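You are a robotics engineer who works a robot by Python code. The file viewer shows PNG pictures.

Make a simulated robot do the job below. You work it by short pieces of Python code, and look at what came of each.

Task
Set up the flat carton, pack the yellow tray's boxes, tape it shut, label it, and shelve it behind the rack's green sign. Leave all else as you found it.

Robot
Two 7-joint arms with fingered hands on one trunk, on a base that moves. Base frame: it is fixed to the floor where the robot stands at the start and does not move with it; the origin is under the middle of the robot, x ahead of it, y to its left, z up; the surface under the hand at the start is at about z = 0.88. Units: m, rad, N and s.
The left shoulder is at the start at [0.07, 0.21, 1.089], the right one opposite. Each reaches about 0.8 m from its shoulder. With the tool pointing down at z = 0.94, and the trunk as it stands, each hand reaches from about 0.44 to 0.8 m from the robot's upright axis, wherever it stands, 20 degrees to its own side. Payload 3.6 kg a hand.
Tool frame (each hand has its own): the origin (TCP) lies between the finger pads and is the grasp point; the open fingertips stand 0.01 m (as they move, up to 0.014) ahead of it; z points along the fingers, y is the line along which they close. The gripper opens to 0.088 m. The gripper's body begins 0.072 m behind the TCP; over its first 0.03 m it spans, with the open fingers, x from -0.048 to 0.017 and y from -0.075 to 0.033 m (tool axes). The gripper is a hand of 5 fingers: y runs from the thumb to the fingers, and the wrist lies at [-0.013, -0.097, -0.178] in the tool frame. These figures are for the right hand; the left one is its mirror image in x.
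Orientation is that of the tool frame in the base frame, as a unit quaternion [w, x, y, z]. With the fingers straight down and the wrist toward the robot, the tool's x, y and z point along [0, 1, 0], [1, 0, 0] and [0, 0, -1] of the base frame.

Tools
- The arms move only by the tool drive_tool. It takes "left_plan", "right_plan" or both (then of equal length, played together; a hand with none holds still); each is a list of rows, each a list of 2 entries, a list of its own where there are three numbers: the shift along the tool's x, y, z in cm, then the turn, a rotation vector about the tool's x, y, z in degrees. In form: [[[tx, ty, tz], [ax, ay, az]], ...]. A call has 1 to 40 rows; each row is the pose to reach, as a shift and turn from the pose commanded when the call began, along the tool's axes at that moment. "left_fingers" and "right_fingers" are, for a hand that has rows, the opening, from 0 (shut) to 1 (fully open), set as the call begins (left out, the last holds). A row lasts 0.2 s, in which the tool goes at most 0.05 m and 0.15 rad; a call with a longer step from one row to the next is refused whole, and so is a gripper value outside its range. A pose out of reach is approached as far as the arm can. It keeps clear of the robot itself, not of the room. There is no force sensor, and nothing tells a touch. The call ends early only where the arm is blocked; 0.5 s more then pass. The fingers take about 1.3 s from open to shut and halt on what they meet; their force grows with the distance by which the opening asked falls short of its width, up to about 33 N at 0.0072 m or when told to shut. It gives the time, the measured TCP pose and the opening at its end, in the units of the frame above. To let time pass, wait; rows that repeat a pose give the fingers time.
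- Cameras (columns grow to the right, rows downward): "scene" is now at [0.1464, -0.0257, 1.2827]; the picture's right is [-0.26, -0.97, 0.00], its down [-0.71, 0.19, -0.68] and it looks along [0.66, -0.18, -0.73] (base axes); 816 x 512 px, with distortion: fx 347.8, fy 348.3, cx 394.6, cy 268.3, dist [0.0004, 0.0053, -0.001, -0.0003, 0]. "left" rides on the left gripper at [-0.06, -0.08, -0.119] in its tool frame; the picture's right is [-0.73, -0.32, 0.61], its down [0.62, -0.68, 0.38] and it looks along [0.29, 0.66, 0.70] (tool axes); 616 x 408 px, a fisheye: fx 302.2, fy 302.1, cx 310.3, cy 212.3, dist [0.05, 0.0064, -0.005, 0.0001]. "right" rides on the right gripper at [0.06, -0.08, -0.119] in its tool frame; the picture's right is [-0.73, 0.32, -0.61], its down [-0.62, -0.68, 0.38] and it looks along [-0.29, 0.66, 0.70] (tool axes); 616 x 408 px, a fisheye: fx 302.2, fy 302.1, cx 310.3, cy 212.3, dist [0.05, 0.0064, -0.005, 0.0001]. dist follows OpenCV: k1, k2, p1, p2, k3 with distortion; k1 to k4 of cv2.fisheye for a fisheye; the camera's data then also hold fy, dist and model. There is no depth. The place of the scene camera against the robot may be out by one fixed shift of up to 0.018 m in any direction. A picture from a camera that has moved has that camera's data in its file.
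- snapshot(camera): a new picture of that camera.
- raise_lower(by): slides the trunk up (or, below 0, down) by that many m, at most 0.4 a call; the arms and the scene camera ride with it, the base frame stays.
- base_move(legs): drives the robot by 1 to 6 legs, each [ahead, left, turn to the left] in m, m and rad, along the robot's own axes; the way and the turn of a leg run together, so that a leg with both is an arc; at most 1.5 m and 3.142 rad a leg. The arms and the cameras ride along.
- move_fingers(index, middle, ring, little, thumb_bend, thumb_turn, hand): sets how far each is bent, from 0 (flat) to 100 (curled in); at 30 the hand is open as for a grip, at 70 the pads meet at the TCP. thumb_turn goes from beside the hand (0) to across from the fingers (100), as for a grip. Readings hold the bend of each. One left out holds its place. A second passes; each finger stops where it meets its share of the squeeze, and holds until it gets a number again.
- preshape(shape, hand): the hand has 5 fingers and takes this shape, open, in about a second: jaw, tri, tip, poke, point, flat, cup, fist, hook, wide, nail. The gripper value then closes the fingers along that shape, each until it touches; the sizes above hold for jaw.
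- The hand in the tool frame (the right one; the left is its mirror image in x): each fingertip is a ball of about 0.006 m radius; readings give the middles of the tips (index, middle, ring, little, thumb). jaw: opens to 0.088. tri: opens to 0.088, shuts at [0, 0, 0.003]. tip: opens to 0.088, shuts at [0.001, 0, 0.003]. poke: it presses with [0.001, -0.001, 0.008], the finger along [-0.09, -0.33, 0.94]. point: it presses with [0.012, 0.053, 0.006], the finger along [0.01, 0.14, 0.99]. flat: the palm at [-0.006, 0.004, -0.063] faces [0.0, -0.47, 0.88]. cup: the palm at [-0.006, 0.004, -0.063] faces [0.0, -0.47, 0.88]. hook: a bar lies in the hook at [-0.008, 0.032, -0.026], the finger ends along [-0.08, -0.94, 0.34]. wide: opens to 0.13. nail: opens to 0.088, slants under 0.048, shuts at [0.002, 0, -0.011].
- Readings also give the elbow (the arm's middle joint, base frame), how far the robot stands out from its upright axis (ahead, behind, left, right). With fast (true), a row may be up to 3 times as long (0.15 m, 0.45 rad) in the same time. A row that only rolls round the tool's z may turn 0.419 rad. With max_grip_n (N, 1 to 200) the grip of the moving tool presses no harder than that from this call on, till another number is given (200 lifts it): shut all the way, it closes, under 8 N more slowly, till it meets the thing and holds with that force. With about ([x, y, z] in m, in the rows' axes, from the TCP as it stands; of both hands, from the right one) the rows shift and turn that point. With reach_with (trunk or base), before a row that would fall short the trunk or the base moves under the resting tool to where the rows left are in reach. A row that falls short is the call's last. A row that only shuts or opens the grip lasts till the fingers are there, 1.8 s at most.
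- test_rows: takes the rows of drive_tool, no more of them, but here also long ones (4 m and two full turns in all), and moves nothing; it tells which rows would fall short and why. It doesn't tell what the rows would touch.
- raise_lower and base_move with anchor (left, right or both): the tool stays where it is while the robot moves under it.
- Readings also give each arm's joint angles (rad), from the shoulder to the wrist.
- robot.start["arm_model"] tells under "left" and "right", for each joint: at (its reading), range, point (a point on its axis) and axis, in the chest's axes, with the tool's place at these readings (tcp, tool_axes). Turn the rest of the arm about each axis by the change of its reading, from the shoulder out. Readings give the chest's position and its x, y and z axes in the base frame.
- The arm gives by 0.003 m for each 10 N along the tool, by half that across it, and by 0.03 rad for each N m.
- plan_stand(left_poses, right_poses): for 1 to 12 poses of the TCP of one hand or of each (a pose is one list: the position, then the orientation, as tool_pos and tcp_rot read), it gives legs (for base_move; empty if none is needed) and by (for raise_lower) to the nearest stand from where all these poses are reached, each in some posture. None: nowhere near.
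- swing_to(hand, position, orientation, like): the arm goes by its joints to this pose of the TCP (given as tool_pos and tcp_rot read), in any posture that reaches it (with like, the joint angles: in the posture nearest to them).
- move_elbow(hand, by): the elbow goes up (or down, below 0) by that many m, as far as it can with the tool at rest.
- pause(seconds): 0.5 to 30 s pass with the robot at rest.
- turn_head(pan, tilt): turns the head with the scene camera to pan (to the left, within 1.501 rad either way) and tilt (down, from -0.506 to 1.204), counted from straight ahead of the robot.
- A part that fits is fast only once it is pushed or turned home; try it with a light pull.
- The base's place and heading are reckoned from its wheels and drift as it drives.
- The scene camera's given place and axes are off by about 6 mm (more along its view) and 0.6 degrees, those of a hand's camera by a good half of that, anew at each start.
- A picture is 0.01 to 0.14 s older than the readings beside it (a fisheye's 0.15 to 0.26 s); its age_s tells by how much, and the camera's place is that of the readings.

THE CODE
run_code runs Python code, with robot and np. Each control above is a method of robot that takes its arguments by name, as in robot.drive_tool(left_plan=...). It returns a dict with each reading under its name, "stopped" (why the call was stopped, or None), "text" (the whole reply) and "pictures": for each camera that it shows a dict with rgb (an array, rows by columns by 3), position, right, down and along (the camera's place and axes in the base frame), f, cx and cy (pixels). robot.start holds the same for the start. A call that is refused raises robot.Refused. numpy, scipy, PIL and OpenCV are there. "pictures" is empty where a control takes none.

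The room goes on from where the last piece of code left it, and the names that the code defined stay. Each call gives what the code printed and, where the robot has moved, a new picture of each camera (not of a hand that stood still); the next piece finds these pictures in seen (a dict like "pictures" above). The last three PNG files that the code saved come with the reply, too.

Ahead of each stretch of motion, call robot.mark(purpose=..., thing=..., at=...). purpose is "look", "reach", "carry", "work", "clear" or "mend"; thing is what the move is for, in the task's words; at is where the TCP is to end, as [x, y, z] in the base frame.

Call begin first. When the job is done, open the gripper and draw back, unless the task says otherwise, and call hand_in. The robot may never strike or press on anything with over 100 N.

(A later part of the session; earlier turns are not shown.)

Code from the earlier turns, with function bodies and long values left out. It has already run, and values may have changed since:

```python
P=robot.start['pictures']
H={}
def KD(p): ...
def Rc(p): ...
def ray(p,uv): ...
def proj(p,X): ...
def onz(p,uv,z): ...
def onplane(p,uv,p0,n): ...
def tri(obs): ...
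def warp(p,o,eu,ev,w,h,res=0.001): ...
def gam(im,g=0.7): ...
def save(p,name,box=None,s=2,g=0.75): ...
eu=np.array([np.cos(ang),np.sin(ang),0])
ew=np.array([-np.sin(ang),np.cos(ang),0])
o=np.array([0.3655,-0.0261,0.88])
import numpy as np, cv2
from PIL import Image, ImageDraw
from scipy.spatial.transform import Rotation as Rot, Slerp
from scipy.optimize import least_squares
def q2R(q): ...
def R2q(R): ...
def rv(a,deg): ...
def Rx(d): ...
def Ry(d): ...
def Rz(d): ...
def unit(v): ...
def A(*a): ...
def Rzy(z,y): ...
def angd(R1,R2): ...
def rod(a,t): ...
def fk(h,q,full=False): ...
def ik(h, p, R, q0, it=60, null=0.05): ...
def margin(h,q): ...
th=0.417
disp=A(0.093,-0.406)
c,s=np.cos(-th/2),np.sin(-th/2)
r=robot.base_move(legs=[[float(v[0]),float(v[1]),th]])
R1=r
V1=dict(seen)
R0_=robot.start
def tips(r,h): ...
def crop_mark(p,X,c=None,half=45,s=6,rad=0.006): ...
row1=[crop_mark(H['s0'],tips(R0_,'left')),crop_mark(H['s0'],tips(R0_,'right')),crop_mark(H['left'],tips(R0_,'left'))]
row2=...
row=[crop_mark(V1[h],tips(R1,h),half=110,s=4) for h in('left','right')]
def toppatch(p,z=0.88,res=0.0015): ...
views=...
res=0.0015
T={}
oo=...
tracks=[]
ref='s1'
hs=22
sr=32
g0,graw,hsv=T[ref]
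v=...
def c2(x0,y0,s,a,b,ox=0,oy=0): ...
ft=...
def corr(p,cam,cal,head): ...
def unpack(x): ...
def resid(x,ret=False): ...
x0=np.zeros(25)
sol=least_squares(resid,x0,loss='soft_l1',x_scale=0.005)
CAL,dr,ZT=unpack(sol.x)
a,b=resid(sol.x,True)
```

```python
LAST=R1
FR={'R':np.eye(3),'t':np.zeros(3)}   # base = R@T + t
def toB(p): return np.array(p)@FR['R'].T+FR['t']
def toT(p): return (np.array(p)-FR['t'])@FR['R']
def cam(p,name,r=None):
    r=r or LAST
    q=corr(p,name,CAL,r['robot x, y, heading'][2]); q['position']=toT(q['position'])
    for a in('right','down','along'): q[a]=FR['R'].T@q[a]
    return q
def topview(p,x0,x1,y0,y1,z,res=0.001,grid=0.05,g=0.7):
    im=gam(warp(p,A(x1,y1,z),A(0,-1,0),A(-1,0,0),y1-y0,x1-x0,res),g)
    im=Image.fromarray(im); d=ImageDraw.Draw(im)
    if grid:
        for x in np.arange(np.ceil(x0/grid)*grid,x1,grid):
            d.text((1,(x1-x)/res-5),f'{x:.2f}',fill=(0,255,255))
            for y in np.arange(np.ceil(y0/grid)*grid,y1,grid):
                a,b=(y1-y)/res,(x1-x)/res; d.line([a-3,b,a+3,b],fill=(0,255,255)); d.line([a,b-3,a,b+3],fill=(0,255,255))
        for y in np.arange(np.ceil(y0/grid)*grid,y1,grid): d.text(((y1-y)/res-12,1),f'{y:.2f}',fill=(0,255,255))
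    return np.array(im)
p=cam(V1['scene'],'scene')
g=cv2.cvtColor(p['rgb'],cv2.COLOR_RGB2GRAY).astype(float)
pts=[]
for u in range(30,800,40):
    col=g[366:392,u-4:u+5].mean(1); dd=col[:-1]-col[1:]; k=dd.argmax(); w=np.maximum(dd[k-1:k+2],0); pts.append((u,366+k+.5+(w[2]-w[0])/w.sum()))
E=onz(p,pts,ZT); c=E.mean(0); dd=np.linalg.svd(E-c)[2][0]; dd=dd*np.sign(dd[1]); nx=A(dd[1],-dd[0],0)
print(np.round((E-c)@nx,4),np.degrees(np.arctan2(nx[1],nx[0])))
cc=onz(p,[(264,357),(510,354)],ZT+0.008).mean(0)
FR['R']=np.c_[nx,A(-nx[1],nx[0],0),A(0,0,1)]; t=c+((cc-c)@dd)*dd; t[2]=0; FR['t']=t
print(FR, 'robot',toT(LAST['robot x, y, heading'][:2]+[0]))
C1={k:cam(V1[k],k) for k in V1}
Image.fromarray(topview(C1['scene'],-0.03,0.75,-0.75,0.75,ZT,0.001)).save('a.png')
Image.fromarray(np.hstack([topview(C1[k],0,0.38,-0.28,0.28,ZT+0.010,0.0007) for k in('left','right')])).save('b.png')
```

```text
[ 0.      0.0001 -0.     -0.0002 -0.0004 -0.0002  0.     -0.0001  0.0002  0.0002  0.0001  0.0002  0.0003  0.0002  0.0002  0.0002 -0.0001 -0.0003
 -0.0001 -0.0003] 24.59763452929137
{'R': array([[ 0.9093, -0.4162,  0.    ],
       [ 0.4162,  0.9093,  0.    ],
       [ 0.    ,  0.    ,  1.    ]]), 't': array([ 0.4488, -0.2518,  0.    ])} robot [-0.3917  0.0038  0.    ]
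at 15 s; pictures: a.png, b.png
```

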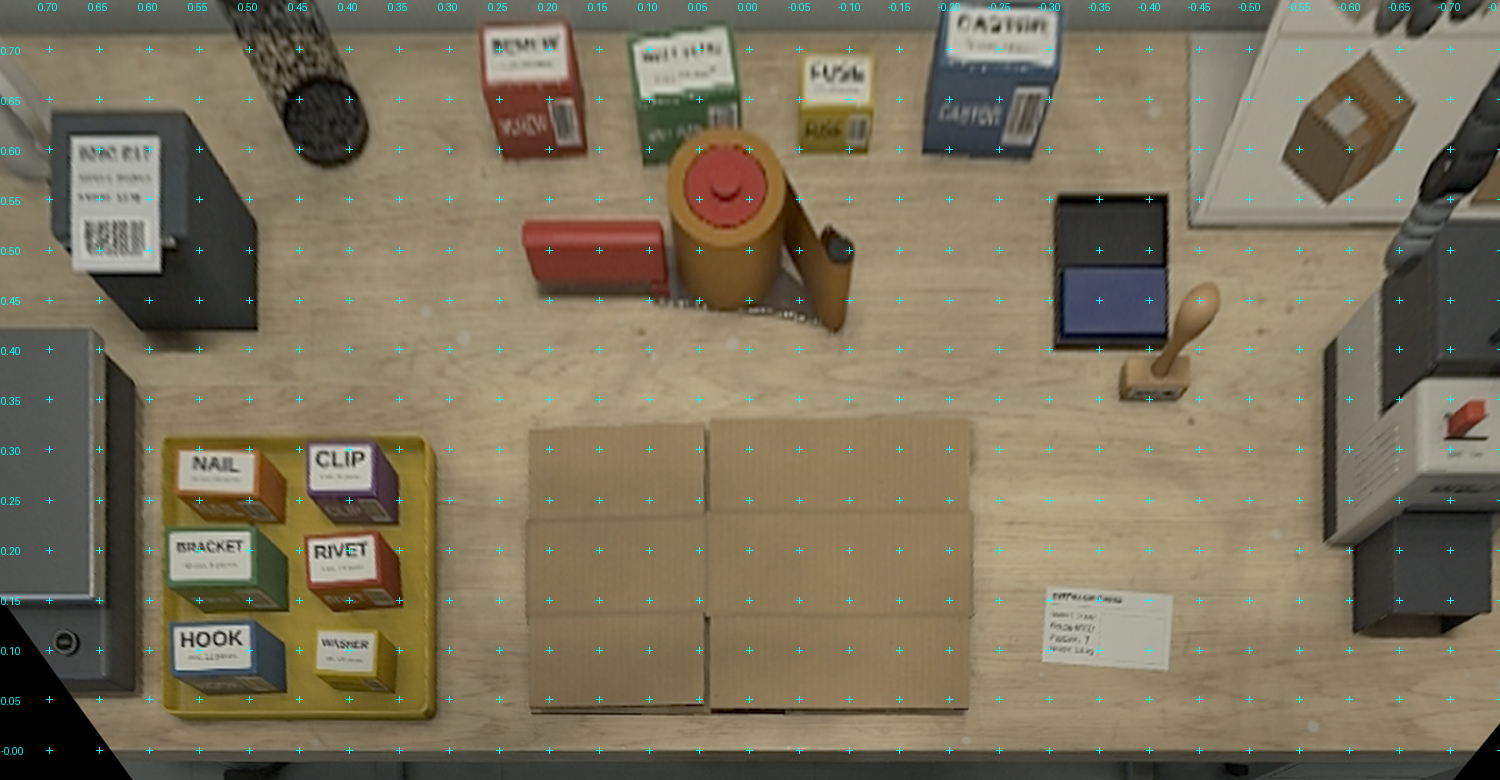

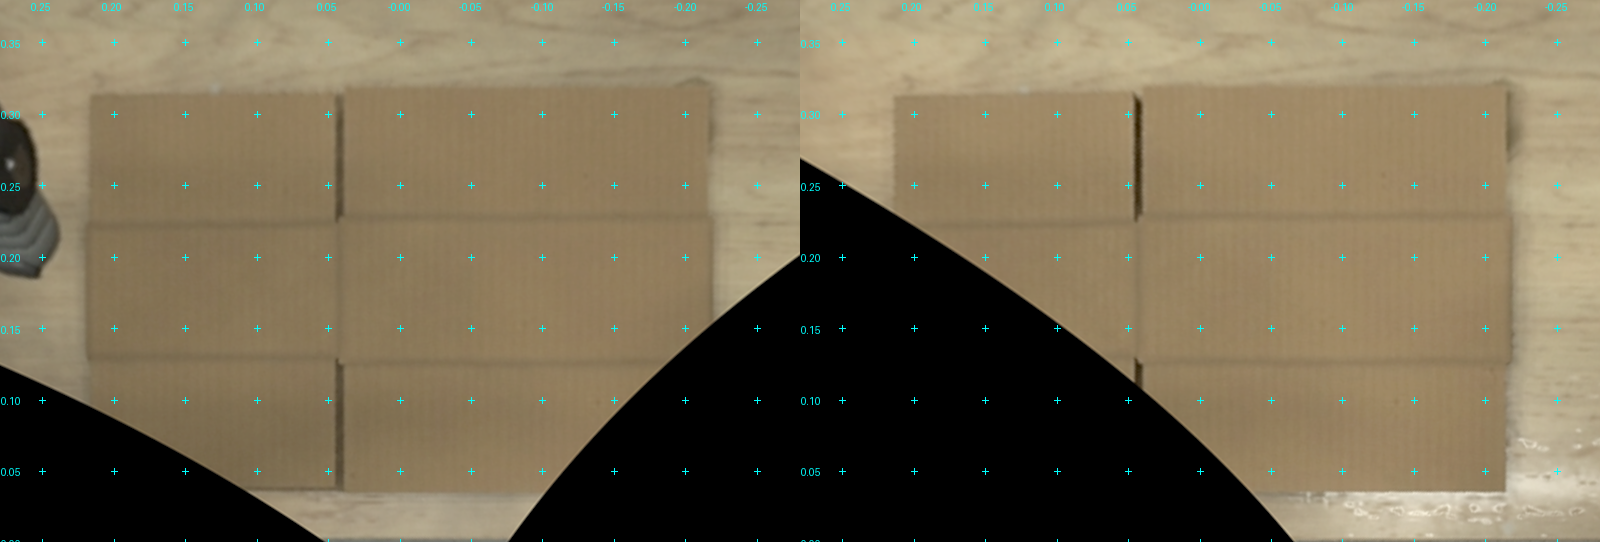

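```python
def camold(k):
    p,c,b,rr=views[k]; q=corr(p,c,CAL,rr['robot x, y, heading'][2])
    if b==0:
        Rd=Rz(np.degrees(dr[2])); q['position']=Rd@q['position']+A(dr[0],dr[1],0)
        for a in('right','down','along'): q[a]=Rd@q[a]
    q['position']=toT(q['position'])
    for a in('right','down','along'): q[a]=FR['R'].T@q[a]
    return q
CO={k:camold(k) for k in views}
# near edge as a side elevation (plane x=0.036)
def sideview(p,x,y0,y1,z0,z1,res=0.0003): return gam(warp(p,A(x,y1,z1),A(0,-1,0),A(0,0,-1),y1-y0,z1-z0,res),0.6)
ims=[]
for k in('s0','s1','sc','r0','r1'):
    im=sideview(CO[k],0.0365,-0.25,0.25,ZT-0.015,ZT+0.035)
    for z in(0,0.01,0.02): 
        im[int((0.035-z)/0.0003),::12]=(0,255,255)
    ims.append(im)
Image.fromarray(np.vstack(ims)).save('a.png')
f=lambda a,b:(230+a/5-.5,110+b/5-.5)
fr=lambda a,b:(a/3.5-.5,b/3.5-.5); fl=lambda a,b:(200+a/3.5-.5,b/3.5-.5)
print('left far crease',tri([(CO['s0'],f(215,730)),(CO['l0'],fl(885,998)),(CO['r0'],fr(52,232))]))
print('mid far',tri([(CO['s0'],f(675,488)),(CO['l0'],fl(1141,480)),(CO['r0'],fr(570,399))]))
print('mid near',tri([(CO['s0'],f(850,633)),(CO['l0'],fl(1446,580)),(CO['r0'],fr(468,657))]))
print('right near',tri([(CO['s0'],f(1369,357)),(CO['r0'],fr(1210,888))]))
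print('far right corner',tri([(CO['s0'],f(1025,172)),(CO['r0'],fr(1178,483))]))
```

```text
left far crease (array([0.2262, 0.2213, 0.8856]), [0.0003, 0.002, 0.0022])
mid far (array([0.2265, 0.0422, 0.8941]), [0.0007, 0.0008, 0.0005])
mid near (array([0.1289, 0.044 , 0.8946]), [0.0007, 0.0005, 0.0003])
right near (array([ 0.1273, -0.2201,  0.8926]), [0.0003, 0.0003])
far right corner (array([ 0.3071, -0.2037,  0.9047]), [0.0024, 0.0024])
at 15 s; pictures: a.png
```

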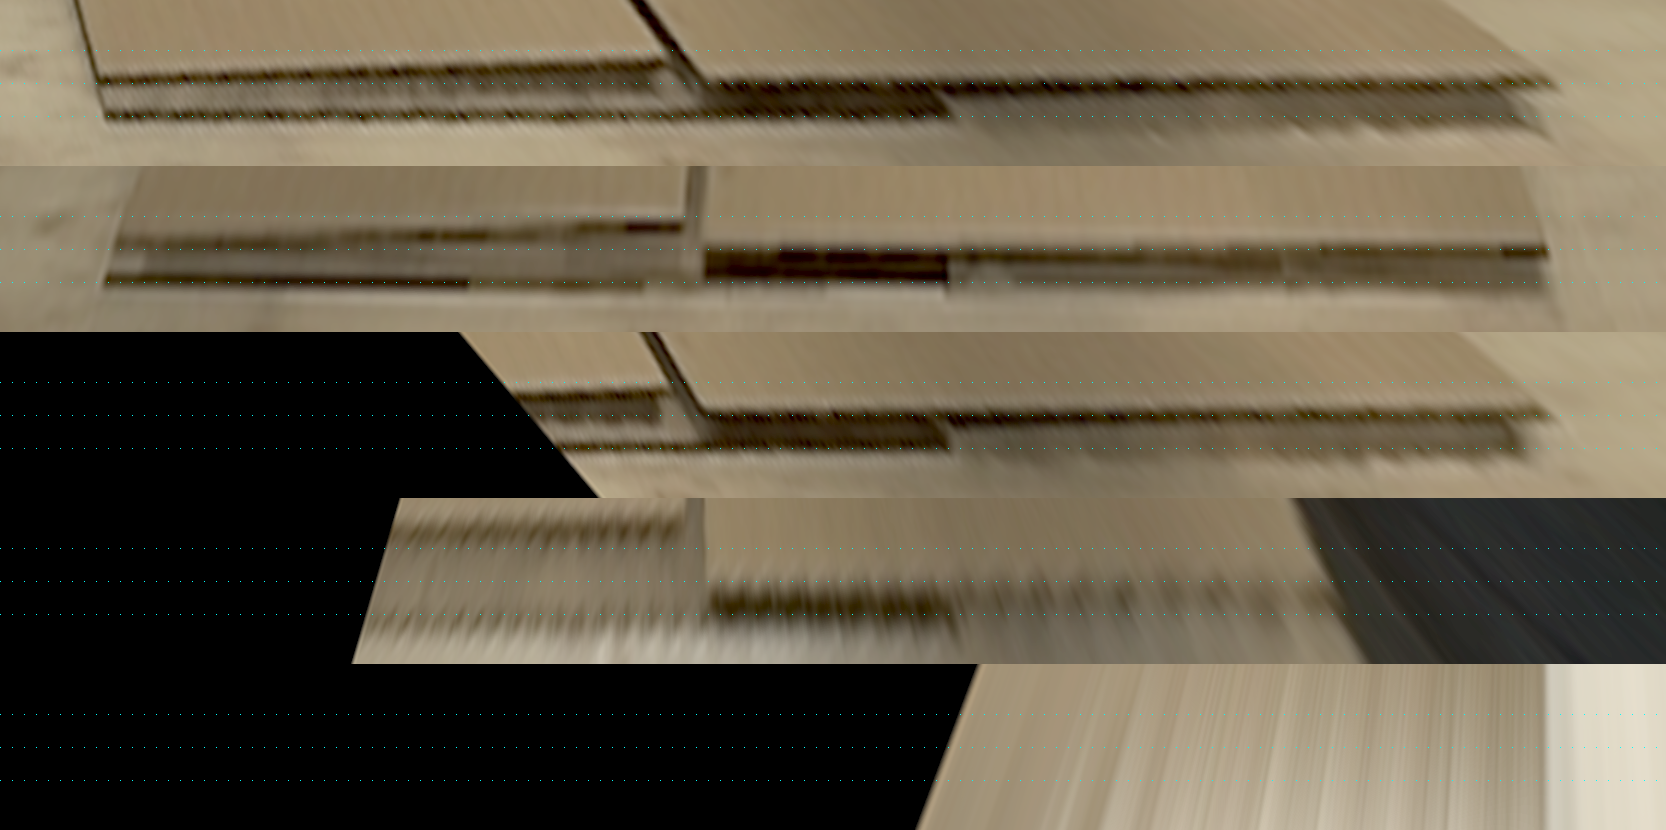

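```python
src=r'''
CMD={}
HN=('left','right')
def meas(h,r=None):
    r=r or LAST
    return toT(r[h+'_tool_pos']), FR['R'].T@q2R(r[h+'_tcp_rot'])
def sync(h=None):
    for k in ([h] if h else HN): CMD[k]=meas(k)
def tipsT(h,r=None):
    r=r or LAST; p,R=meas(h,r); return p+np.array(r[h+'_fingertips'])@R.T
def chest(r=None):
    r=r or LAST; return toT(r['chest position']), FR['R'].T@Rot.from_matrix(np.array(r['chest axes']).T).as_matrix()
def upd(r,quiet=False):
    global LAST
    LAST=r
    if r.get('stopped'): print('STOPPED:',r['stopped'])
    return r
def st(hs=HN):
    for h in hs:
        p,R=meas(h); c=CMD[h]
        print(h,'p',np.round(p,4),'err mm',np.round((p-c[0])*1000,1),'deg',np.round(np.degrees(Rot.from_matrix(R@c[1].T).as_rotvec()),1),'w',LAST[h+'_width'],'bend',LAST[h+'_bend'],'\n   q',LAST[h+'_joint angles'],'elbow',np.round(toT(LAST[h+'_elbow']),3))
    print('chest',np.round(chest()[0],4),'t',LAST['clock'])
def rows_of(h,poses,start=None):
    p0,R0=start or CMD[h]
    return [[[float(x) for x in (R0.T@(p-p0))*100],[float(x) for x in np.degrees(Rot.from_matrix(R0.T@R).as_rotvec())]] for p,R in poses]
def lerp(a,b,t):
    return (a[0]+(b[0]-a[0])*t, Rot.from_rotvec(Rot.from_matrix(b[1]@a[1].T).as_rotvec()*t).as_matrix()@a[1])
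def dense(wps,blend=0.03,v=0.04,w=7.0):
    # waypoints -> dense list of poses with rounded corners
    out=[wps[0]]; n=len(wps)
    def seglen(a,b): return max(np.linalg.norm(a[0]-b[0]),angd(a[1],b[1])/w*v,1e-9)
    cur=wps[0]
    for i in range(1,n):
        if i<n-1 and blend>0:
            la,lb=seglen(wps[i-1],wps[i]),seglen(wps[i],wps[i+1])
            a=lerp(wps[i],wps[i-1],min(0.5,blend/la)); b=lerp(wps[i],wps[i+1],min(0.5,blend/lb))
            out+=[lerp(cur,a,t) for t in np.linspace(0,1,12)[1:]]
            out+=[lerp(lerp(a,wps[i],t),lerp(wps[i],b,t),t) for t in np.linspace(0,1,9)[1:]]; cur=b
        else:
            out+=[lerp(cur,wps[i],t) for t in np.linspace(0,1,12)[1:]]; cur=wps[i]
    return out
def cost(D,v,w): return np.r_[0,np.cumsum([max(np.linalg.norm(a[0]-b[0])/v,angd(a[1],b[1])/w,1e-9) for a,b in zip(D[:-1],D[1:])])]
def profile(n,ease=True):
    sp=np.ones(n)
    if ease and n>=4: sp[0]=0.55; sp[-1]=0.4
    if ease and n>=7: sp[1]=0.9; sp[-2]=0.75
    return np.cumsum(sp)/sp.sum()
def nrows(c):
    n=max(1,int(np.ceil(c-1e-6)))
    while np.diff(np.r_[0,profile(n)]).max()*c>1.0001: n+=1
    return n
def sample(D,s,n):
    out=[]
    for f in profile(n):
        x=f*s[-1]; i=min(np.searchsorted(s,x,side='right')-1,len(D)-2); out.append(lerp(D[i],D[i+1],min(1,(x-s[i])/(s[i+1]-s[i]))))
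    return out
def plan(left=None,right=None,v=0.045,w=8.0,blend=0.03,nmin=1,start=None):
    D={};S={}
    for h,wp in(('left',left),('right',right)):
        if wp is not None:
            D[h]=dense([(start or CMD)[h]]+list(wp),blend,v,w); S[h]=cost(D[h],v,w)
    n=max(nmin,max(nrows(S[h][-1]) for h in D))
    return {h:sample(D[h],S[h],n) for h in D}
def check(PL,verbose=True):
    n=len(next(iter(PL.values()))); idx=list(range(n)) if n<=40 else [int(round(i)) for i in np.linspace(0,n-1,40)]
    t=robot.test_rows(**{h+'_plan':rows_of(h,[PL[h][i] for i in idx]) for h in PL})
    ok='fall short' not in t['text']
    if verbose or not ok: print(n,'rows:',' | '.join(l for l in t['text'].split('\n') if 'fingertips' not in l))
    return ok
PICS={}
def run(PL,lf=None,rf=None,chk=True,**kw):
    if chk and not check(PL,False): raise RuntimeError('out of reach')
    n=len(next(iter(PL.values()))); i=0
    while i<n:
        j=min(n,i+40)
        while any(angd(CMD[h][1],PL[h][k][1])>172 for h in PL for k in range(i,j)): j-=1
        a={h+'_plan':rows_of(h,PL[h][i:j]) for h in PL}
        if lf is not None and i==0: a['left_fingers']=float(lf)
        if rf is not None and i==0: a['right_fingers']=float(rf)
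        r=upd(robot.drive_tool(**a,**kw))
        for h in PL: CMD[h]=PL[h][j-1]
        if r.get('stopped'):
            print(r['text'][:600]); 
            for h in PL: sync(h)
            raise RuntimeError('stopped')
        i=j
    return r
def go(left=None,right=None,lf=None,rf=None,v=0.045,w=8.0,blend=0.03,nmin=1,chk=True,**kw):
    return run(plan(left,right,v,w,blend,nmin),lf,rf,chk,**kw)
def snap(c='scene'):
    r=robot.snapshot(camera=c); return cam(r['pictures'][c],c)
def mark(purpose,thing,at): robot.mark(purpose=purpose,thing=thing,at=[float(x) for x in toB(at)])
def ikT(h,pose,q0=None,dz=0,dxy=(0,0),**k):
    c,Rch=chest(); c=c+A(dxy[0],dxy[1],dz)
    return ik(h,Rch.T@(pose[0]-c),Rch.T@pose[1],LAST[h+'_joint angles'] if q0 is None else q0,**k)
def armT(h,q,dz=0,dxy=(0,0)):
    c,Rch=chest(); c=c+A(dxy[0],dxy[1],dz); p,R,pts,_=fk(h,q,True); return pts@Rch.T+c
def ikpath(h,poses,q0=None,dz=0,dxy=(0,0),show=6):
    q=q0; out=[]
    for k,ps in enumerate(poses):
        q,e,a=ikT(h,ps,q,dz,dxy,it=60 if k==0 else 30); out.append((q,e,a))
        if show and (k%max(1,len(poses)//show)==0 or k==len(poses)-1):
            P_=armT(h,q,dz,dxy); print(k,np.round(q,2),'err',round(e,3),round(a,1),'m',round(margin(h,q),2),'el',np.round(P_[3],2),'wr',np.round(P_[5],2))
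    return out
def swing(h,pose,like=None):
    a=dict(hand=h,position=[float(x) for x in toB(pose[0])],orientation=R2q(FR['R']@pose[1]))
    if like is not None: a['like']=[float(x) for x in like]
    r=upd(robot.swing_to(**a)); 
    if r.get('stopped'): sync(h); raise RuntimeError('stopped')
    CMD[h]=pose; return r
def at(pt,R,tool_pt): return (np.array(pt,float)-R@np.array(tool_pt,float),R)
def shape(h,s): return upd(robot.preshape(shape=s,hand=h))
def fing(h,**k): return upd(robot.move_fingers(hand=h,**k))
def trunk(by,anchor=None):
    z0=chest()[0][2]
    r=upd(robot.raise_lower(by=float(by),**({'anchor':anchor} if anchor else {})))
    for h in HN:
        if anchor not in(h,'both'): sync(h)
    return r
def view(p,name,box=None,s=2,g=0.7,pts=None,lines=None):
    im=Image.fromarray(gam(p['rgb'],g)); x0,y0=(box[0],box[1]) if box else (0,0)
    if box: im=im.crop(box)
    im=im.resize((int(im.width*s),int(im.height*s)),Image.BICUBIC); d=ImageDraw.Draw(im)
    f=lambda X:[((u-x0+.5)*s,(v-y0+.5)*s) for u,v in proj(p,X)]
    if pts is not None:
        for a,b in f(pts): d.ellipse([a-3,b-3,a+3,b+3],outline=(255,0,0))
    for L_ in (lines or []):
        L_=np.array(L_,float); X=np.vstack([np.linspace(a,b,10) for a,b in zip(L_[:-1],L_[1:])]); uv=f(X)
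        for a,b in zip(uv[:-1],uv[1:]):
            if min(a+b)>-5000: d.line([a,b],fill=(0,255,255))
    if name: im.save(name)
    return np.array(im)
def px(box,s): return lambda a,b:(box[0]+a/s-.5,box[1]+b/s-.5)
'''
open('tools.py','w').write(src); exec(src)
sync()
mark('reach','flat carton',A(0.177,-0.17,0.96))
shape('left','flat'); shape('right','flat')
for h in HN: print(LAST[h+'_fingertips'],LAST[h+'_bend'])
st()
```

```text
[[-0.0097, 0.0785, -0.0178], [0.0092, 0.0886, -0.0154], [0.027, 0.0835, -0.0194], [0.0472, 0.0648, -0.0318], [-0.0348, 0.0474, -0.0394]] [0.0, 0.0, 0.0, 0.0, 32.0, 0.0]
[[0.008, 0.0763, -0.0151], [-0.0085, 0.087, -0.0143], [-0.026, 0.0762, -0.0139], [-0.0449, 0.0597, -0.0254], [0.0401, 0.0432, -0.0374]] [4.0, 2.0, 6.0, 6.0, 72.0, 20.0]
left p [0.1737 0.0863 1.2533] err mm [ 1.7 -1.9 -1.1] deg [ 0.2 -0.  -0.2] w 0.0001 bend [0.0, 0.0, 0.0, 0.0, 32.0, 0.0] 
   q [2.03, 0.569, -1.648, 1.698, 1.389, -1.417, 1.148] elbow [-0.069  0.351  1.386]
right p [ 0.1055 -0.2736  1.2183] err mm [-0.6 -3.7 -0.4] deg [ 0.4 -0.2 -0.2] w 0.0001 bend [4.0, 2.0, 6.0, 6.0, 72.0, 20.0] 
   q [-0.335, 2.231, 0.468, 2.049, 1.639, -0.876, 0.913] elbow [-0.237 -0.443  1.448]
chest [-0.3859  0.0043  1.2682] t 17.0
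at 17 s; pictures: scene, right, left
```

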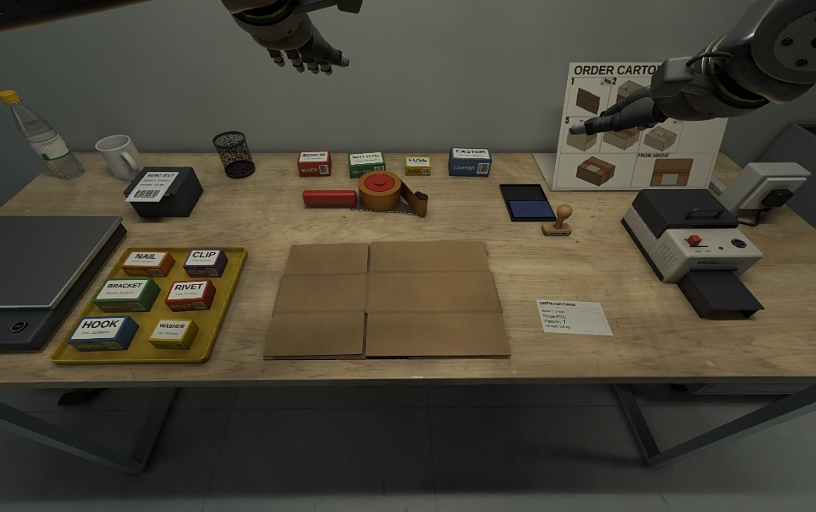

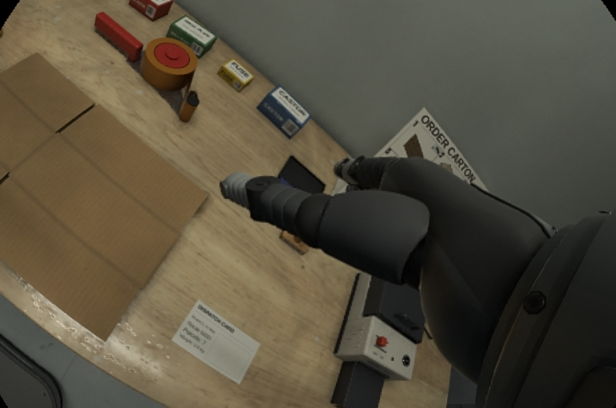

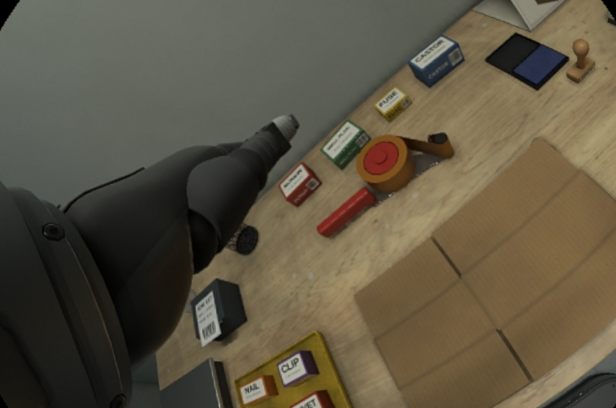

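```python
r=robot.snapshot(camera='scene'); print([k for k in r if k!='pictures'])
if 'left_tool_pos' in r: upd(r); st(); print(LAST['right_fingertips'])
def paddle(h,lean,pitch=20):
    # fingers down, palm toward the middle; lean>0: fingertips point inward; pitch>0: fingertips point ahead
    s=1 if h=='right' else -1
    f=A(0,0,-1); n=A(0,s,0)
    R=Rzy(0.47*f+0.883*n,0.883*f-0.47*n)
    return Rx(s*lean)@Ry(-pitch)@R
TIPF={'left':A(0.018,0.086,-0.0174),'right':A(-0.018,0.086,-0.0174)}
XC=0.177; Lc,Wc,Hc,Fc=0.26,0.18,0.10,0.09
Lpose=at(A(XC,0.2275,ZT+0.0065),paddle('left',25),TIPF['left'])
def Rpose(th,inter=0.004,yb=-0.040,s=None,lean=None):
    if lean is None: lean=np.interp(th,[0,30,50,90,110],[25,14,4,-14,-30])
    if s is None: s=np.interp(th,[0,30,80],[0,0.002,0.022])
    t=np.radians(th); E=A(XC,yb-0.180*np.cos(t),ZT+0.0005+0.180*np.sin(t))
    n=Rx(lean)@A(0,1,0); f=Rx(lean)@A(0,0,-1)
    c=E-0.006*n+s*f+A(0,inter,0); c[2]=max(c[2],ZT+0.0065)
    return at(c,paddle('right',lean),TIPF['right'])
for h,ps in(('left',Lpose),('right',Rpose(2))):
    print(h,ps[0],np.round(ps[0]+np.array(LAST['left_fingertips'])*A(1 if h=='left' else -1,1,1)@ps[1].T,4))
for dz in(0,0.1):
    print('dz',dz)
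    ikpath('left',[Lpose],dz=dz)
    o_=ikpath('right',[Rpose(t) for t in range(2,112,9)],q0=[1.2,0.6,-1.2,1.5,1,-0.8,1],dz=dz,show=4)
```

```text
['stopped', 'text', 'taken']
left [0.1707 0.2065 0.9755] [[0.2007 0.2313 0.9044]
 [0.1864 0.227  0.8888]
 [0.1675 0.228  0.8883]
 [0.1408 0.2359 0.9001]
 [0.2114 0.2539 0.9423]]
right [ 0.1707 -0.1992  0.9752] [[ 0.2007 -0.2249  0.9044]
 [ 0.1864 -0.2208  0.8888]
 [ 0.1675 -0.2218  0.8883]
 [ 0.1408 -0.2295  0.9002]
 [ 0.2114 -0.247   0.9426]]
dz 0
0 [ 0.54  0.86 -0.63  1.43  1.8  -1.    1.59] err 0.0 0.0 m 0.41 el [-0.18  0.43  1.1 ] wr [0.1  0.37 1.07]
0 [ 0.66  0.89 -0.81  1.41  1.89 -0.94  1.57] err 0.0 0.0 m 0.47 el [-0.18 -0.43  1.11] wr [ 0.1  -0.36  1.07]
3 [ 0.94  0.96 -1.01  1.67  1.67 -0.97  1.99] err 0.0 0.0 m 0.44 el [-0.16 -0.45  1.17] wr [ 0.1  -0.31  1.17]
6 [ 1.35  0.83 -1.36  1.77  1.46 -1.08  2.4 ] err 0.0 0.0 m 0.34 el [-0.1  -0.42  1.22] wr [ 0.1  -0.2   1.24]
9 [ 1.5   0.51 -1.47  1.69  1.33 -1.28  2.64] err 0.0 0.0 m 0.14 el [-0.04 -0.34  1.25] wr [ 0.1  -0.08  1.27]
12 [ 2.02 -0.12 -2.24  1.33  1.9  -1.01  2.69] err 0.0 0.0 m 0.28 el [-0.04 -0.15  1.38] wr [0.1  0.07 1.26]
dz 0.1
0 [ 0.45  0.63 -0.51  1.12  1.72 -1.04  1.31] err 0.0 0.0 m 0.37 el [-0.18  0.38  1.15] wr [0.1  0.37 1.07]
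0 [ 0.55  0.69 -0.73  1.1   1.86 -0.96  1.28] err 0.0 0.0 m 0.46 el [-0.17 -0.39  1.17] wr [ 0.1  -0.36  1.07]
3 [ 0.7   0.84 -0.9   1.5   1.58 -0.9   1.8 ] err 0.0 0.0 m 0.51 el [-0.17 -0.42  1.21] wr [ 0.1  -0.31  1.17]
6 [ 0.99  0.76 -1.17  1.69  1.24 -1.03  2.3 ] err 0.0 0.0 m 0.38 el [-0.12 -0.4   1.25] wr [ 0.1  -0.2   1.24]
9 [ 1.19  0.49 -1.36  1.64  1.07 -1.24  2.58] err 0.0 0.0 m 0.17 el [-0.06 -0.33  1.27] wr [ 0.1  -0.08  1.27]
12 [ 1.49  0.01 -1.83  1.25  1.24 -1.27  2.75] err 0.0 0.0 m 0.14 el [-0.02 -0.18  1.34] wr [0.1  0.07 1.26]
at 17 s; pictures: none, as the robot has not moved
```

```python
sync()
Rpre=Rpose(2,inter=-0.022); Rpre=(Rpre[0]+A(0,0,0.04),Rpre[1])
Lpre=(Lpose[0]+A(0,0.015,0.04),Lpose[1])
q,e,a=ikT('right',Rpre,[0.66,0.89,-0.81,1.41,1.89,-0.94,1.57])
q0=np.array(LAST['right_joint angles'])
for t in np.linspace(0,1,6):
    qq=q0+(q-q0)*t; c,Rch=chest(); print(np.round(c+Rch@fk('right',qq)[0],3),np.round(armT('right',qq)[3],2))
PL=plan(left=[Lpre]); check(PL)
mark('reach','flat carton',Rpre[0]); swing('right',Rpre,like=q)
mark('reach','flat carton',Lpre[0]); run(PL)
st(); print(tipsT('left')[1:3],tipsT('right')[1:3])
```

```text
[ 0.104 -0.272  1.219] [-0.23 -0.44  1.45]
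[ 0.104 -0.365  1.212] [-0.28 -0.49  1.39]
[ 0.102 -0.413  1.166] [-0.3  -0.51  1.32]
[ 0.115 -0.402  1.102] [-0.29 -0.51  1.24]
[ 0.143 -0.335  1.046] [-0.25 -0.49  1.17]
[ 0.171 -0.225  1.015] [-0.18 -0.45  1.13]
16 rows: every row is in reach
left p [0.1681 0.2214 1.016 ] err mm [-2.6 -0.   0.5] deg [ 0.2 -0.1  0. ] w 0.0001 bend [0.0, 0.0, 0.0, 0.0, 32.0, 0.0] 
   q [1.187, 1.121, -1.538, 1.517, 2.381, -0.723, 1.419] elbow [-0.168  0.477  1.206]
right p [ 0.1708 -0.2242  1.0158] err mm [0.  1.  0.6] deg [-0.2  0.2  0.1] w 0.0804 bend [1.0, 0.0, 0.0, 0.0, 70.0, 0.0] 
   q [0.686, 0.96, -0.75, 1.459, 1.911, -1.025, 1.616] elbow [-0.187 -0.449  1.129]
chest [-0.387   0.005   1.2671] t 24.8
[[0.1839 0.2422 0.9295]
 [0.165  0.2432 0.9289]] [[ 0.1862 -0.2467  0.9292]
 [ 0.1675 -0.2471  0.9303]]
at 25 s; pictures: scene, right, left
```

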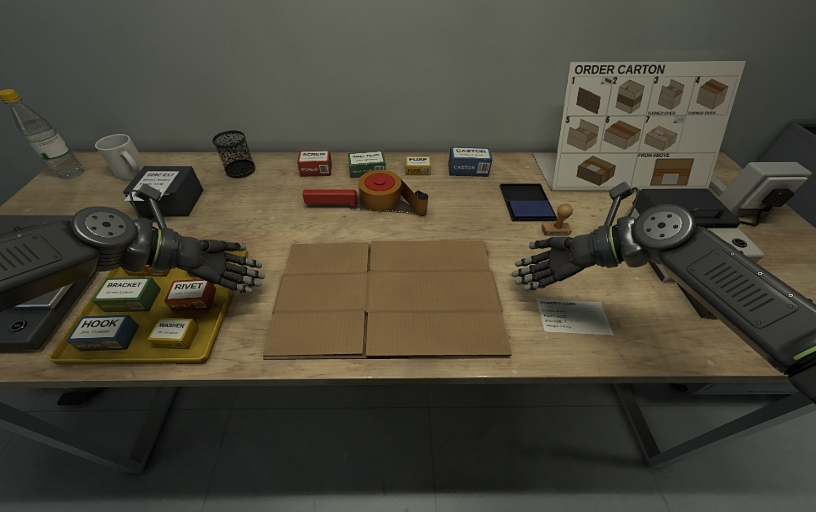

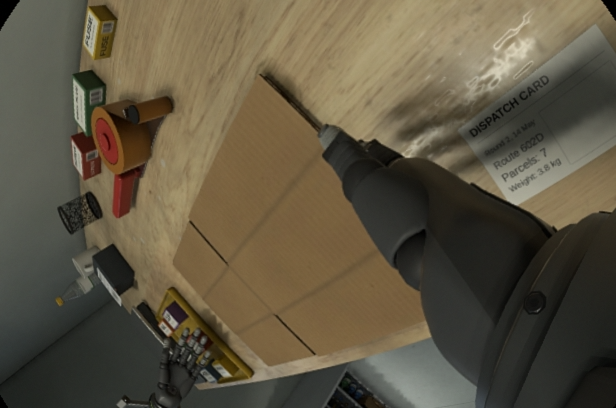

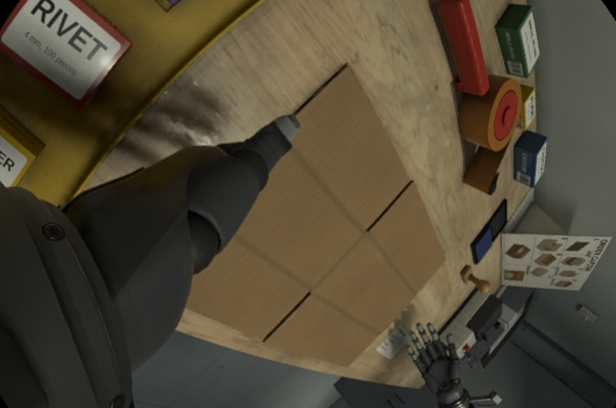

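```python
C2={k:cam(seen[k],k) for k in seen}
p=C2['scene']
src_=np.float32([(570,62),(745,61),(709,188),(554,190)]); M=cv2.getPerspectiveTransform(src_,np.float32([(0,0),(1300,0),(1300,1050),(0,1050)]))
Image.fromarray(gam(cv2.warpPerspective(p['rgb'],M,(1300,1050),flags=cv2.INTER_LANCZOS4))).save('a.png')
a=view(C2['right'],None,(80,80,200,230),6); b=view(C2['left'],None,(425,0,545,200),4.5)
Image.fromarray(np.hstack([a,b])).save('b.png')
```

```text
at 25 s; pictures: a.png, b.png
```

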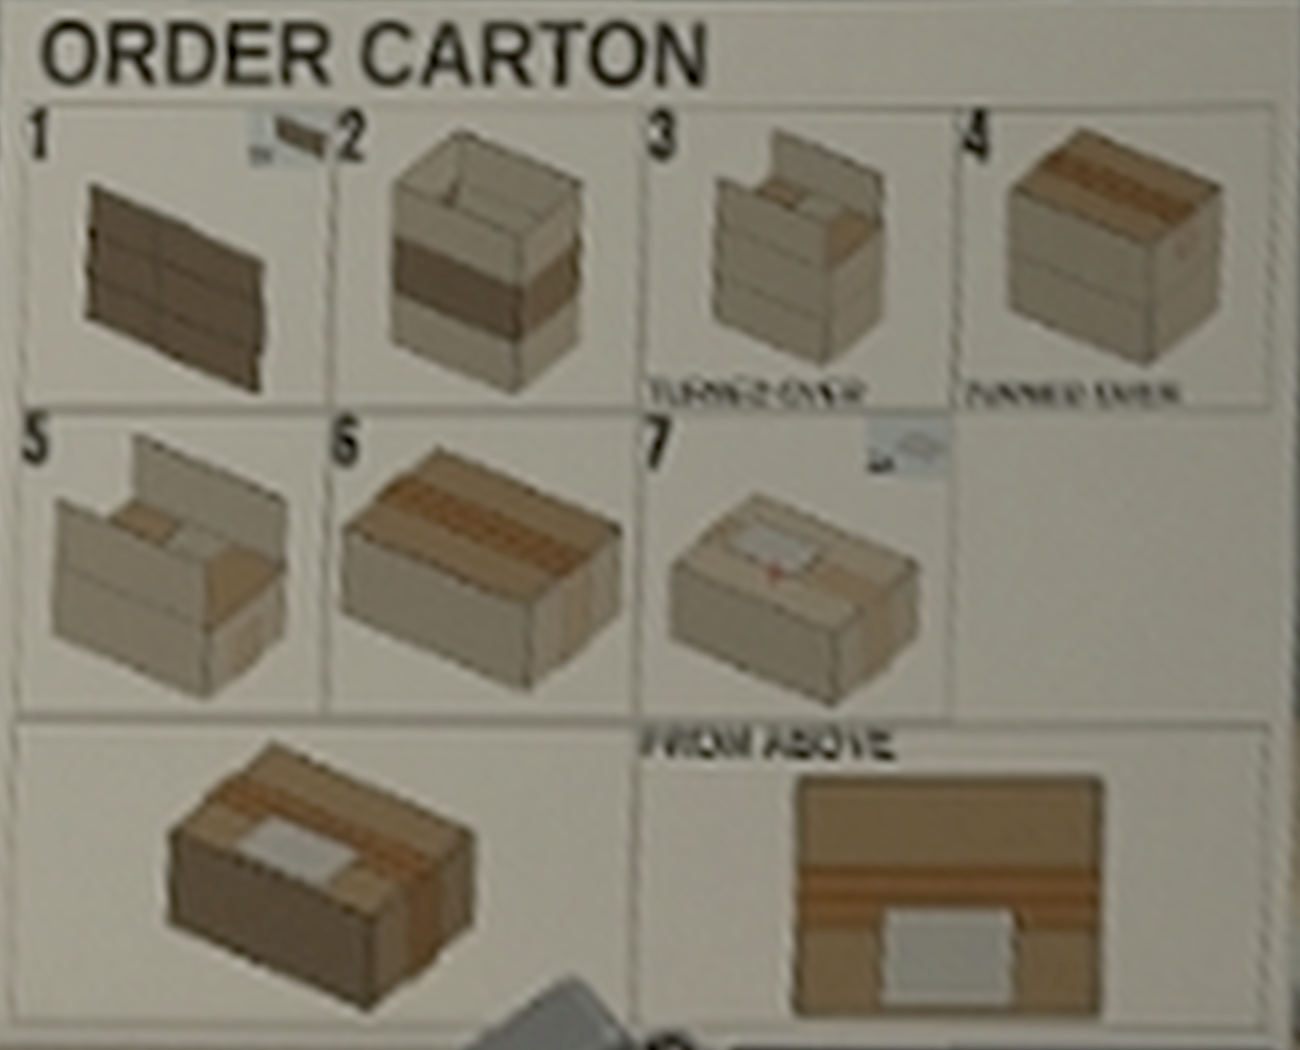

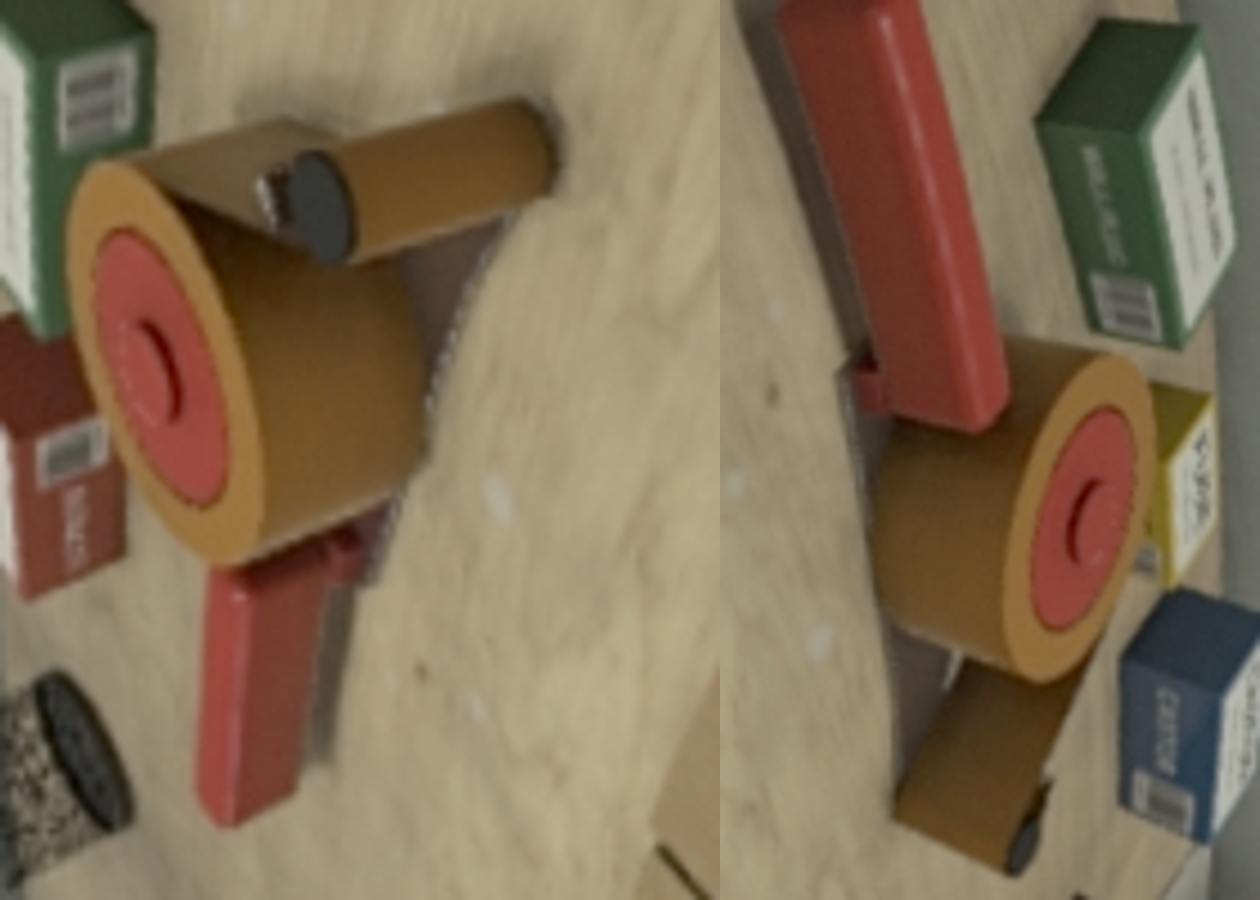

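```python
mark('reach','flat carton',Rpose(2)[0])
R0p=Rpose(2,inter=-0.012)
go(left=[(Lpose[0]+A(0,0.008,0.0),Lpose[1]),Lpose],right=[R0p,Rpose(2,inter=0.004)],v=0.02,blend=0.004)
st(); print(tipsT('left')[1:3],tipsT('right')[1:3])
mark('work','flat carton',Rpose(40)[0])
go(right=[Rpose(t,inter=0.005) for t in range(5,41,5)],v=0.015,w=3,blend=0)
st(); print(tipsT('left')[1:3],tipsT('right')[1:3])
```

```text
left p [0.1671 0.2062 0.9774] err mm [-3.6 -0.3  1.9] deg [0.  0.1 0.2] w 0.0001 bend [0.0, 0.0, 0.0, 0.0, 32.0, 0.0] 
   q [1.094, 1.052, -1.522, 1.463, 2.395, -0.668, 1.349] elbow [-0.158  0.464  1.188]
right p [ 0.1699 -0.1994  0.9756] err mm [-0.9 -0.2  0.4] deg [-0.2  0.2 -0.1] w 0.0804 bend [1.0, 0.0, 0.0, 0.0, 70.0, 0.0] 
   q [0.642, 0.888, -0.778, 1.433, 1.859, -0.956, 1.595] elbow [-0.182 -0.432  1.109]
chest [-0.3871  0.0049  1.2671] t 26.0
[[0.1826 0.2268 0.8907]
 [0.1637 0.2277 0.8902]] [[ 0.1863 -0.2229  0.8887]
 [ 0.1665 -0.2222  0.8901]]
left p [0.1673 0.2066 0.9775] err mm [-3.5  0.1  2. ] deg [0.  0.1 0.2] w 0.0001 bend [0.0, 0.0, 0.0, 0.0, 32.0, 0.0] 
   q [1.093, 1.051, -1.522, 1.461, 2.396, -0.667, 1.346] elbow [-0.16   0.463  1.187]
right p [ 0.1708 -0.1331  1.0682] err mm [ 0.1  0.7 -0.9] deg [ 0.1  0.  -0.2] w 0.0804 bend [1.0, 0.0, 0.0, 0.0, 70.0, 0.0] 
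   q [0.963, 0.883, -0.939, 1.742, 1.475, -1.119, 2.18] elbow [-0.139 -0.432  1.162]
chest [-0.387   0.0052  1.2682] t 29.3
[[0.1834 0.228  0.8892]
 [0.1638 0.2281 0.8903]] [[ 0.1864 -0.1771  0.9903]
 [ 0.1676 -0.1772  0.9915]]
at 29 s; pictures: scene, right, left
```

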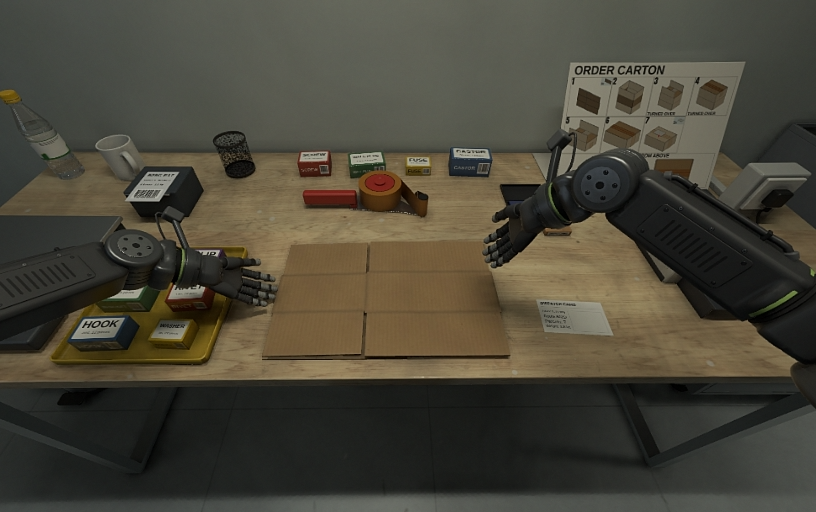

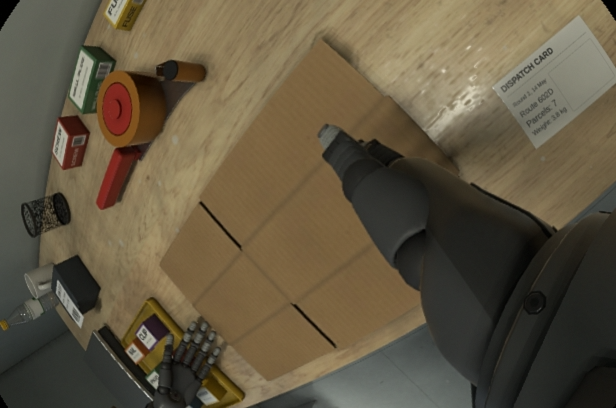

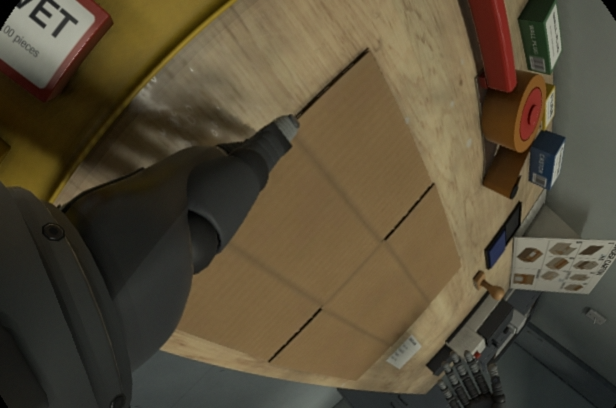

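```python
C3={k:cam(seen[k],k) for k in seen}
a=view(C3['scene'],None,(230,255,310,335),9,pts=tipsT('left'),lines=[[A(0.127,0.22,ZT+0.005),A(0.228,0.22,ZT+0.005)]])
b=view(C3['scene'],None,(455,225,535,325),7.2,pts=tipsT('right'),lines=[[A(0.127,-0.22,ZT+0.01),A(0.228,-0.22,ZT+0.01)]])
Image.fromarray(np.hstack([a,b])).save('a.png')
Image.fromarray(np.hstack([topview(C3['left'],0.1,0.35,0.1,0.3,ZT+0.006,0.0004,0.02),topview(C3['right'],0.1,0.35,-0.3,-0.1,ZT+0.010,0.0004,0.02),topview(C3['scene'],0.1,0.35,-0.3,-0.1,ZT+0.010,0.0004,0.02)])).save('b.png')
print(LAST['left_fingertips'],LAST['right_fingertips'])
```

```text
[[-0.0106, 0.0794, -0.019], [0.0089, 0.0904, -0.0161], [0.027, 0.0835, -0.0194], [0.0469, 0.0638, -0.0304], [-0.0342, 0.0473, -0.039]] [[0.0103, 0.0795, -0.0197], [-0.0092, 0.089, -0.0157], [-0.0264, 0.0823, -0.0193], [-0.0454, 0.0646, -0.0303], [0.0341, 0.0471, -0.0388]]
at 29 s; pictures: a.png, b.png
```

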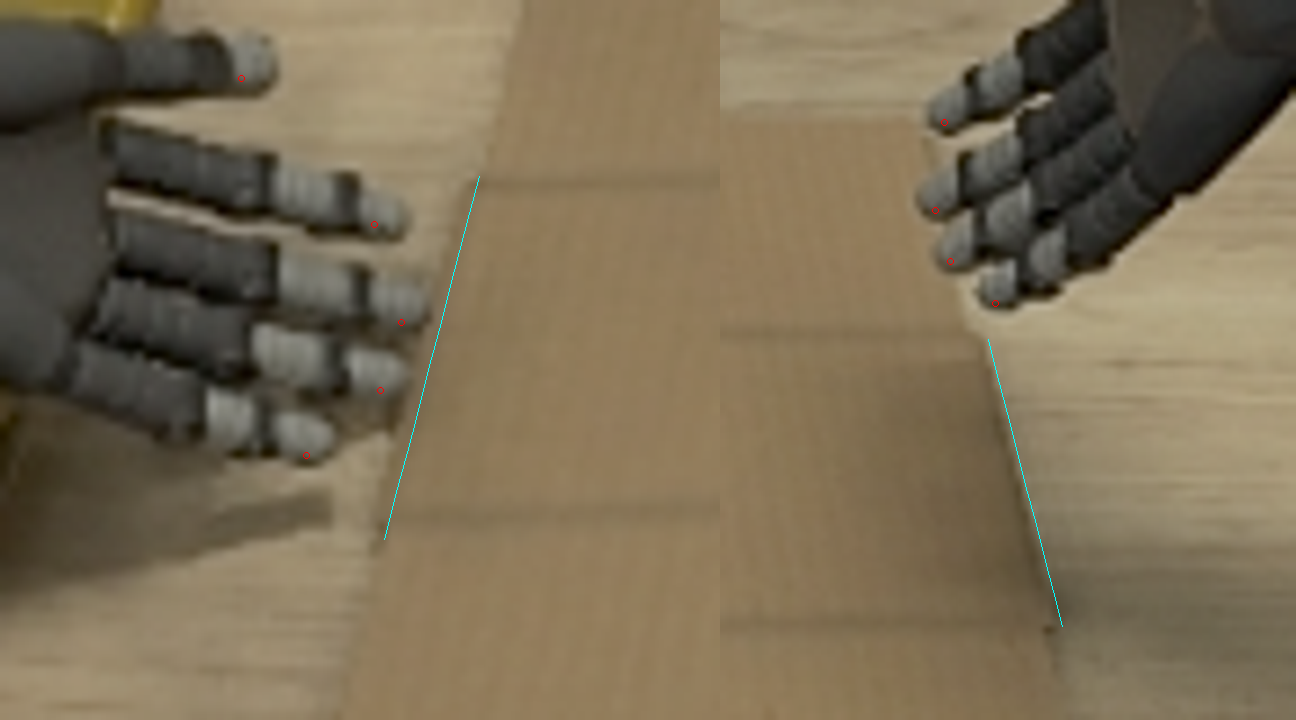

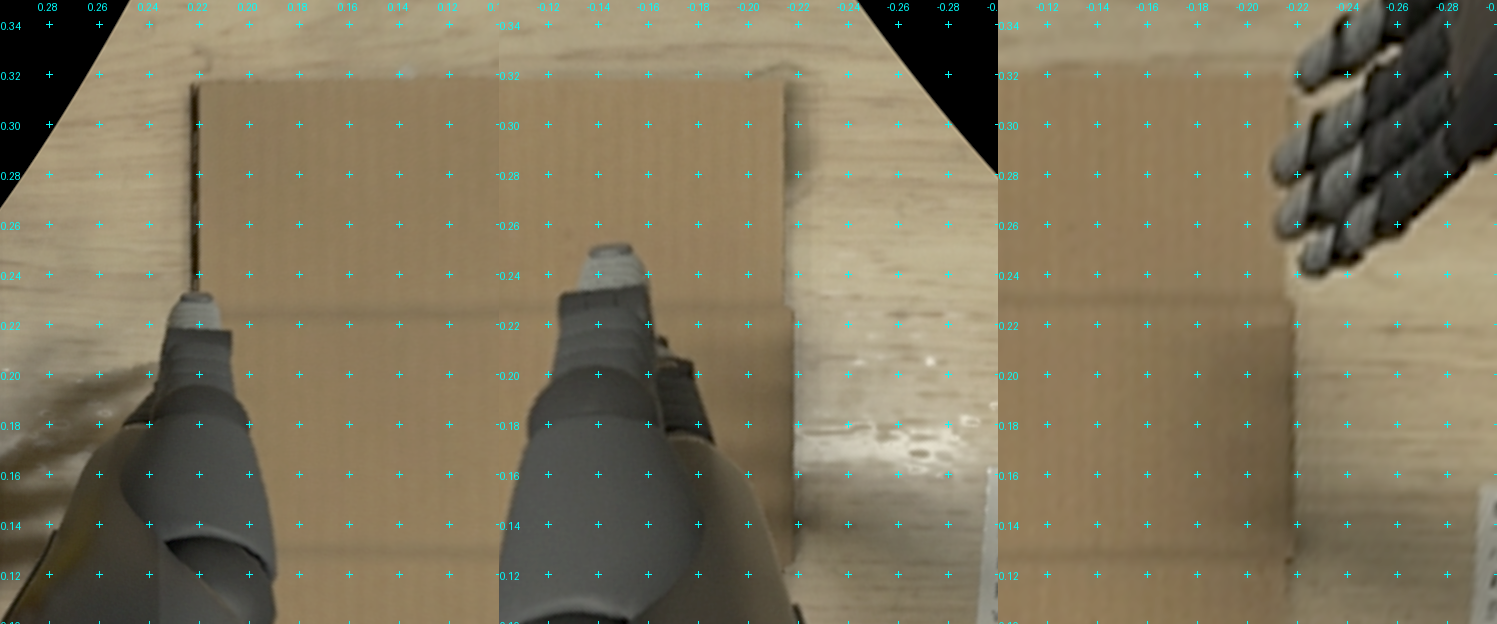

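```python
sync('left')
mark('mend','flat carton',Rpose(2)[0])
dn=lambda ps,d:(ps[0]+np.array(d,float),ps[1])
Lp=dn(Lpose,(0,-0.001,-0.0015))
go(left=[Lp],right=[dn(Rpose(2,inter=-0.014),(0,0,0.02)),dn(Rpose(2,inter=-0.012),(0,0,-0.002))],v=0.035,blend=0.01)
go(right=[dn(Rpose(2,inter=0.015),(0,0,-0.0015))],v=0.012)
st(); print(tipsT('left')[1:3],tipsT('right')[1:3])
mark('work','flat carton',Rpose(15)[0])
go(right=[Rpose(t,inter=0.015) for t in (5,10,15)],v=0.012,w=3,blend=0)
st(); print(tipsT('left')[1:3],tipsT('right')[1:3])
```

```text
left p [0.1714 0.2063 0.9744] err mm [0.6 0.9 0.4] deg [0.4 0.1 0.2] w 0.0807 bend [0.0, 0.0, 0.0, 0.0, 32.0, 0.0] 
   q [1.089, 1.037, -1.52, 1.435, 2.393, -0.672, 1.34] elbow [-0.154  0.464  1.187]
right p [ 0.1712 -0.1917  0.9745] err mm [ 0.5 -3.6  0.8] deg [-1.1 -0.1 -0.4] w 0.0804 bend [1.0, 0.0, 0.0, 0.0, 70.0, 0.0] 
   q [0.665, 0.888, -0.827, 1.443, 1.845, -0.92, 1.62] elbow [-0.177 -0.433  1.116]
chest [-0.3888  0.0035  1.2687] t 32.1
[[0.1882 0.2285 0.8877]
 [0.1679 0.2285 0.8874]] [[ 0.1894 -0.2194  0.8874]
 [ 0.1673 -0.2184  0.8881]]
left p [0.1717 0.2072 0.9729] err mm [ 1.   1.7 -1.1] deg [ 1.  -0.1  0. ] w 0.0807 bend [0.0, 0.0, 0.0, 0.0, 32.0, 0.0] 
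   q [1.096, 1.04, -1.527, 1.44, 2.382, -0.67, 1.349] elbow [-0.153  0.46   1.189]
right p [ 0.1718 -0.1795  1.0094] err mm [ 1.1 -4.5 -1.3] deg [-1.  -0.  -0.2] w 0.0804 bend [1.0, 0.0, 0.0, 0.0, 70.0, 0.0] 
   q [0.757, 0.93, -0.873, 1.571, 1.719, -0.949, 1.817] elbow [-0.172 -0.44   1.135]
chest [-0.3877  0.0038  1.2689] t 33.7
[[0.1876 0.2326 0.8864]
 [0.1684 0.2327 0.8863]] [[ 0.1876 -0.212   0.9242]
 [ 0.1672 -0.2118  0.927 ]]
at 34 s; pictures: scene, right, left
```

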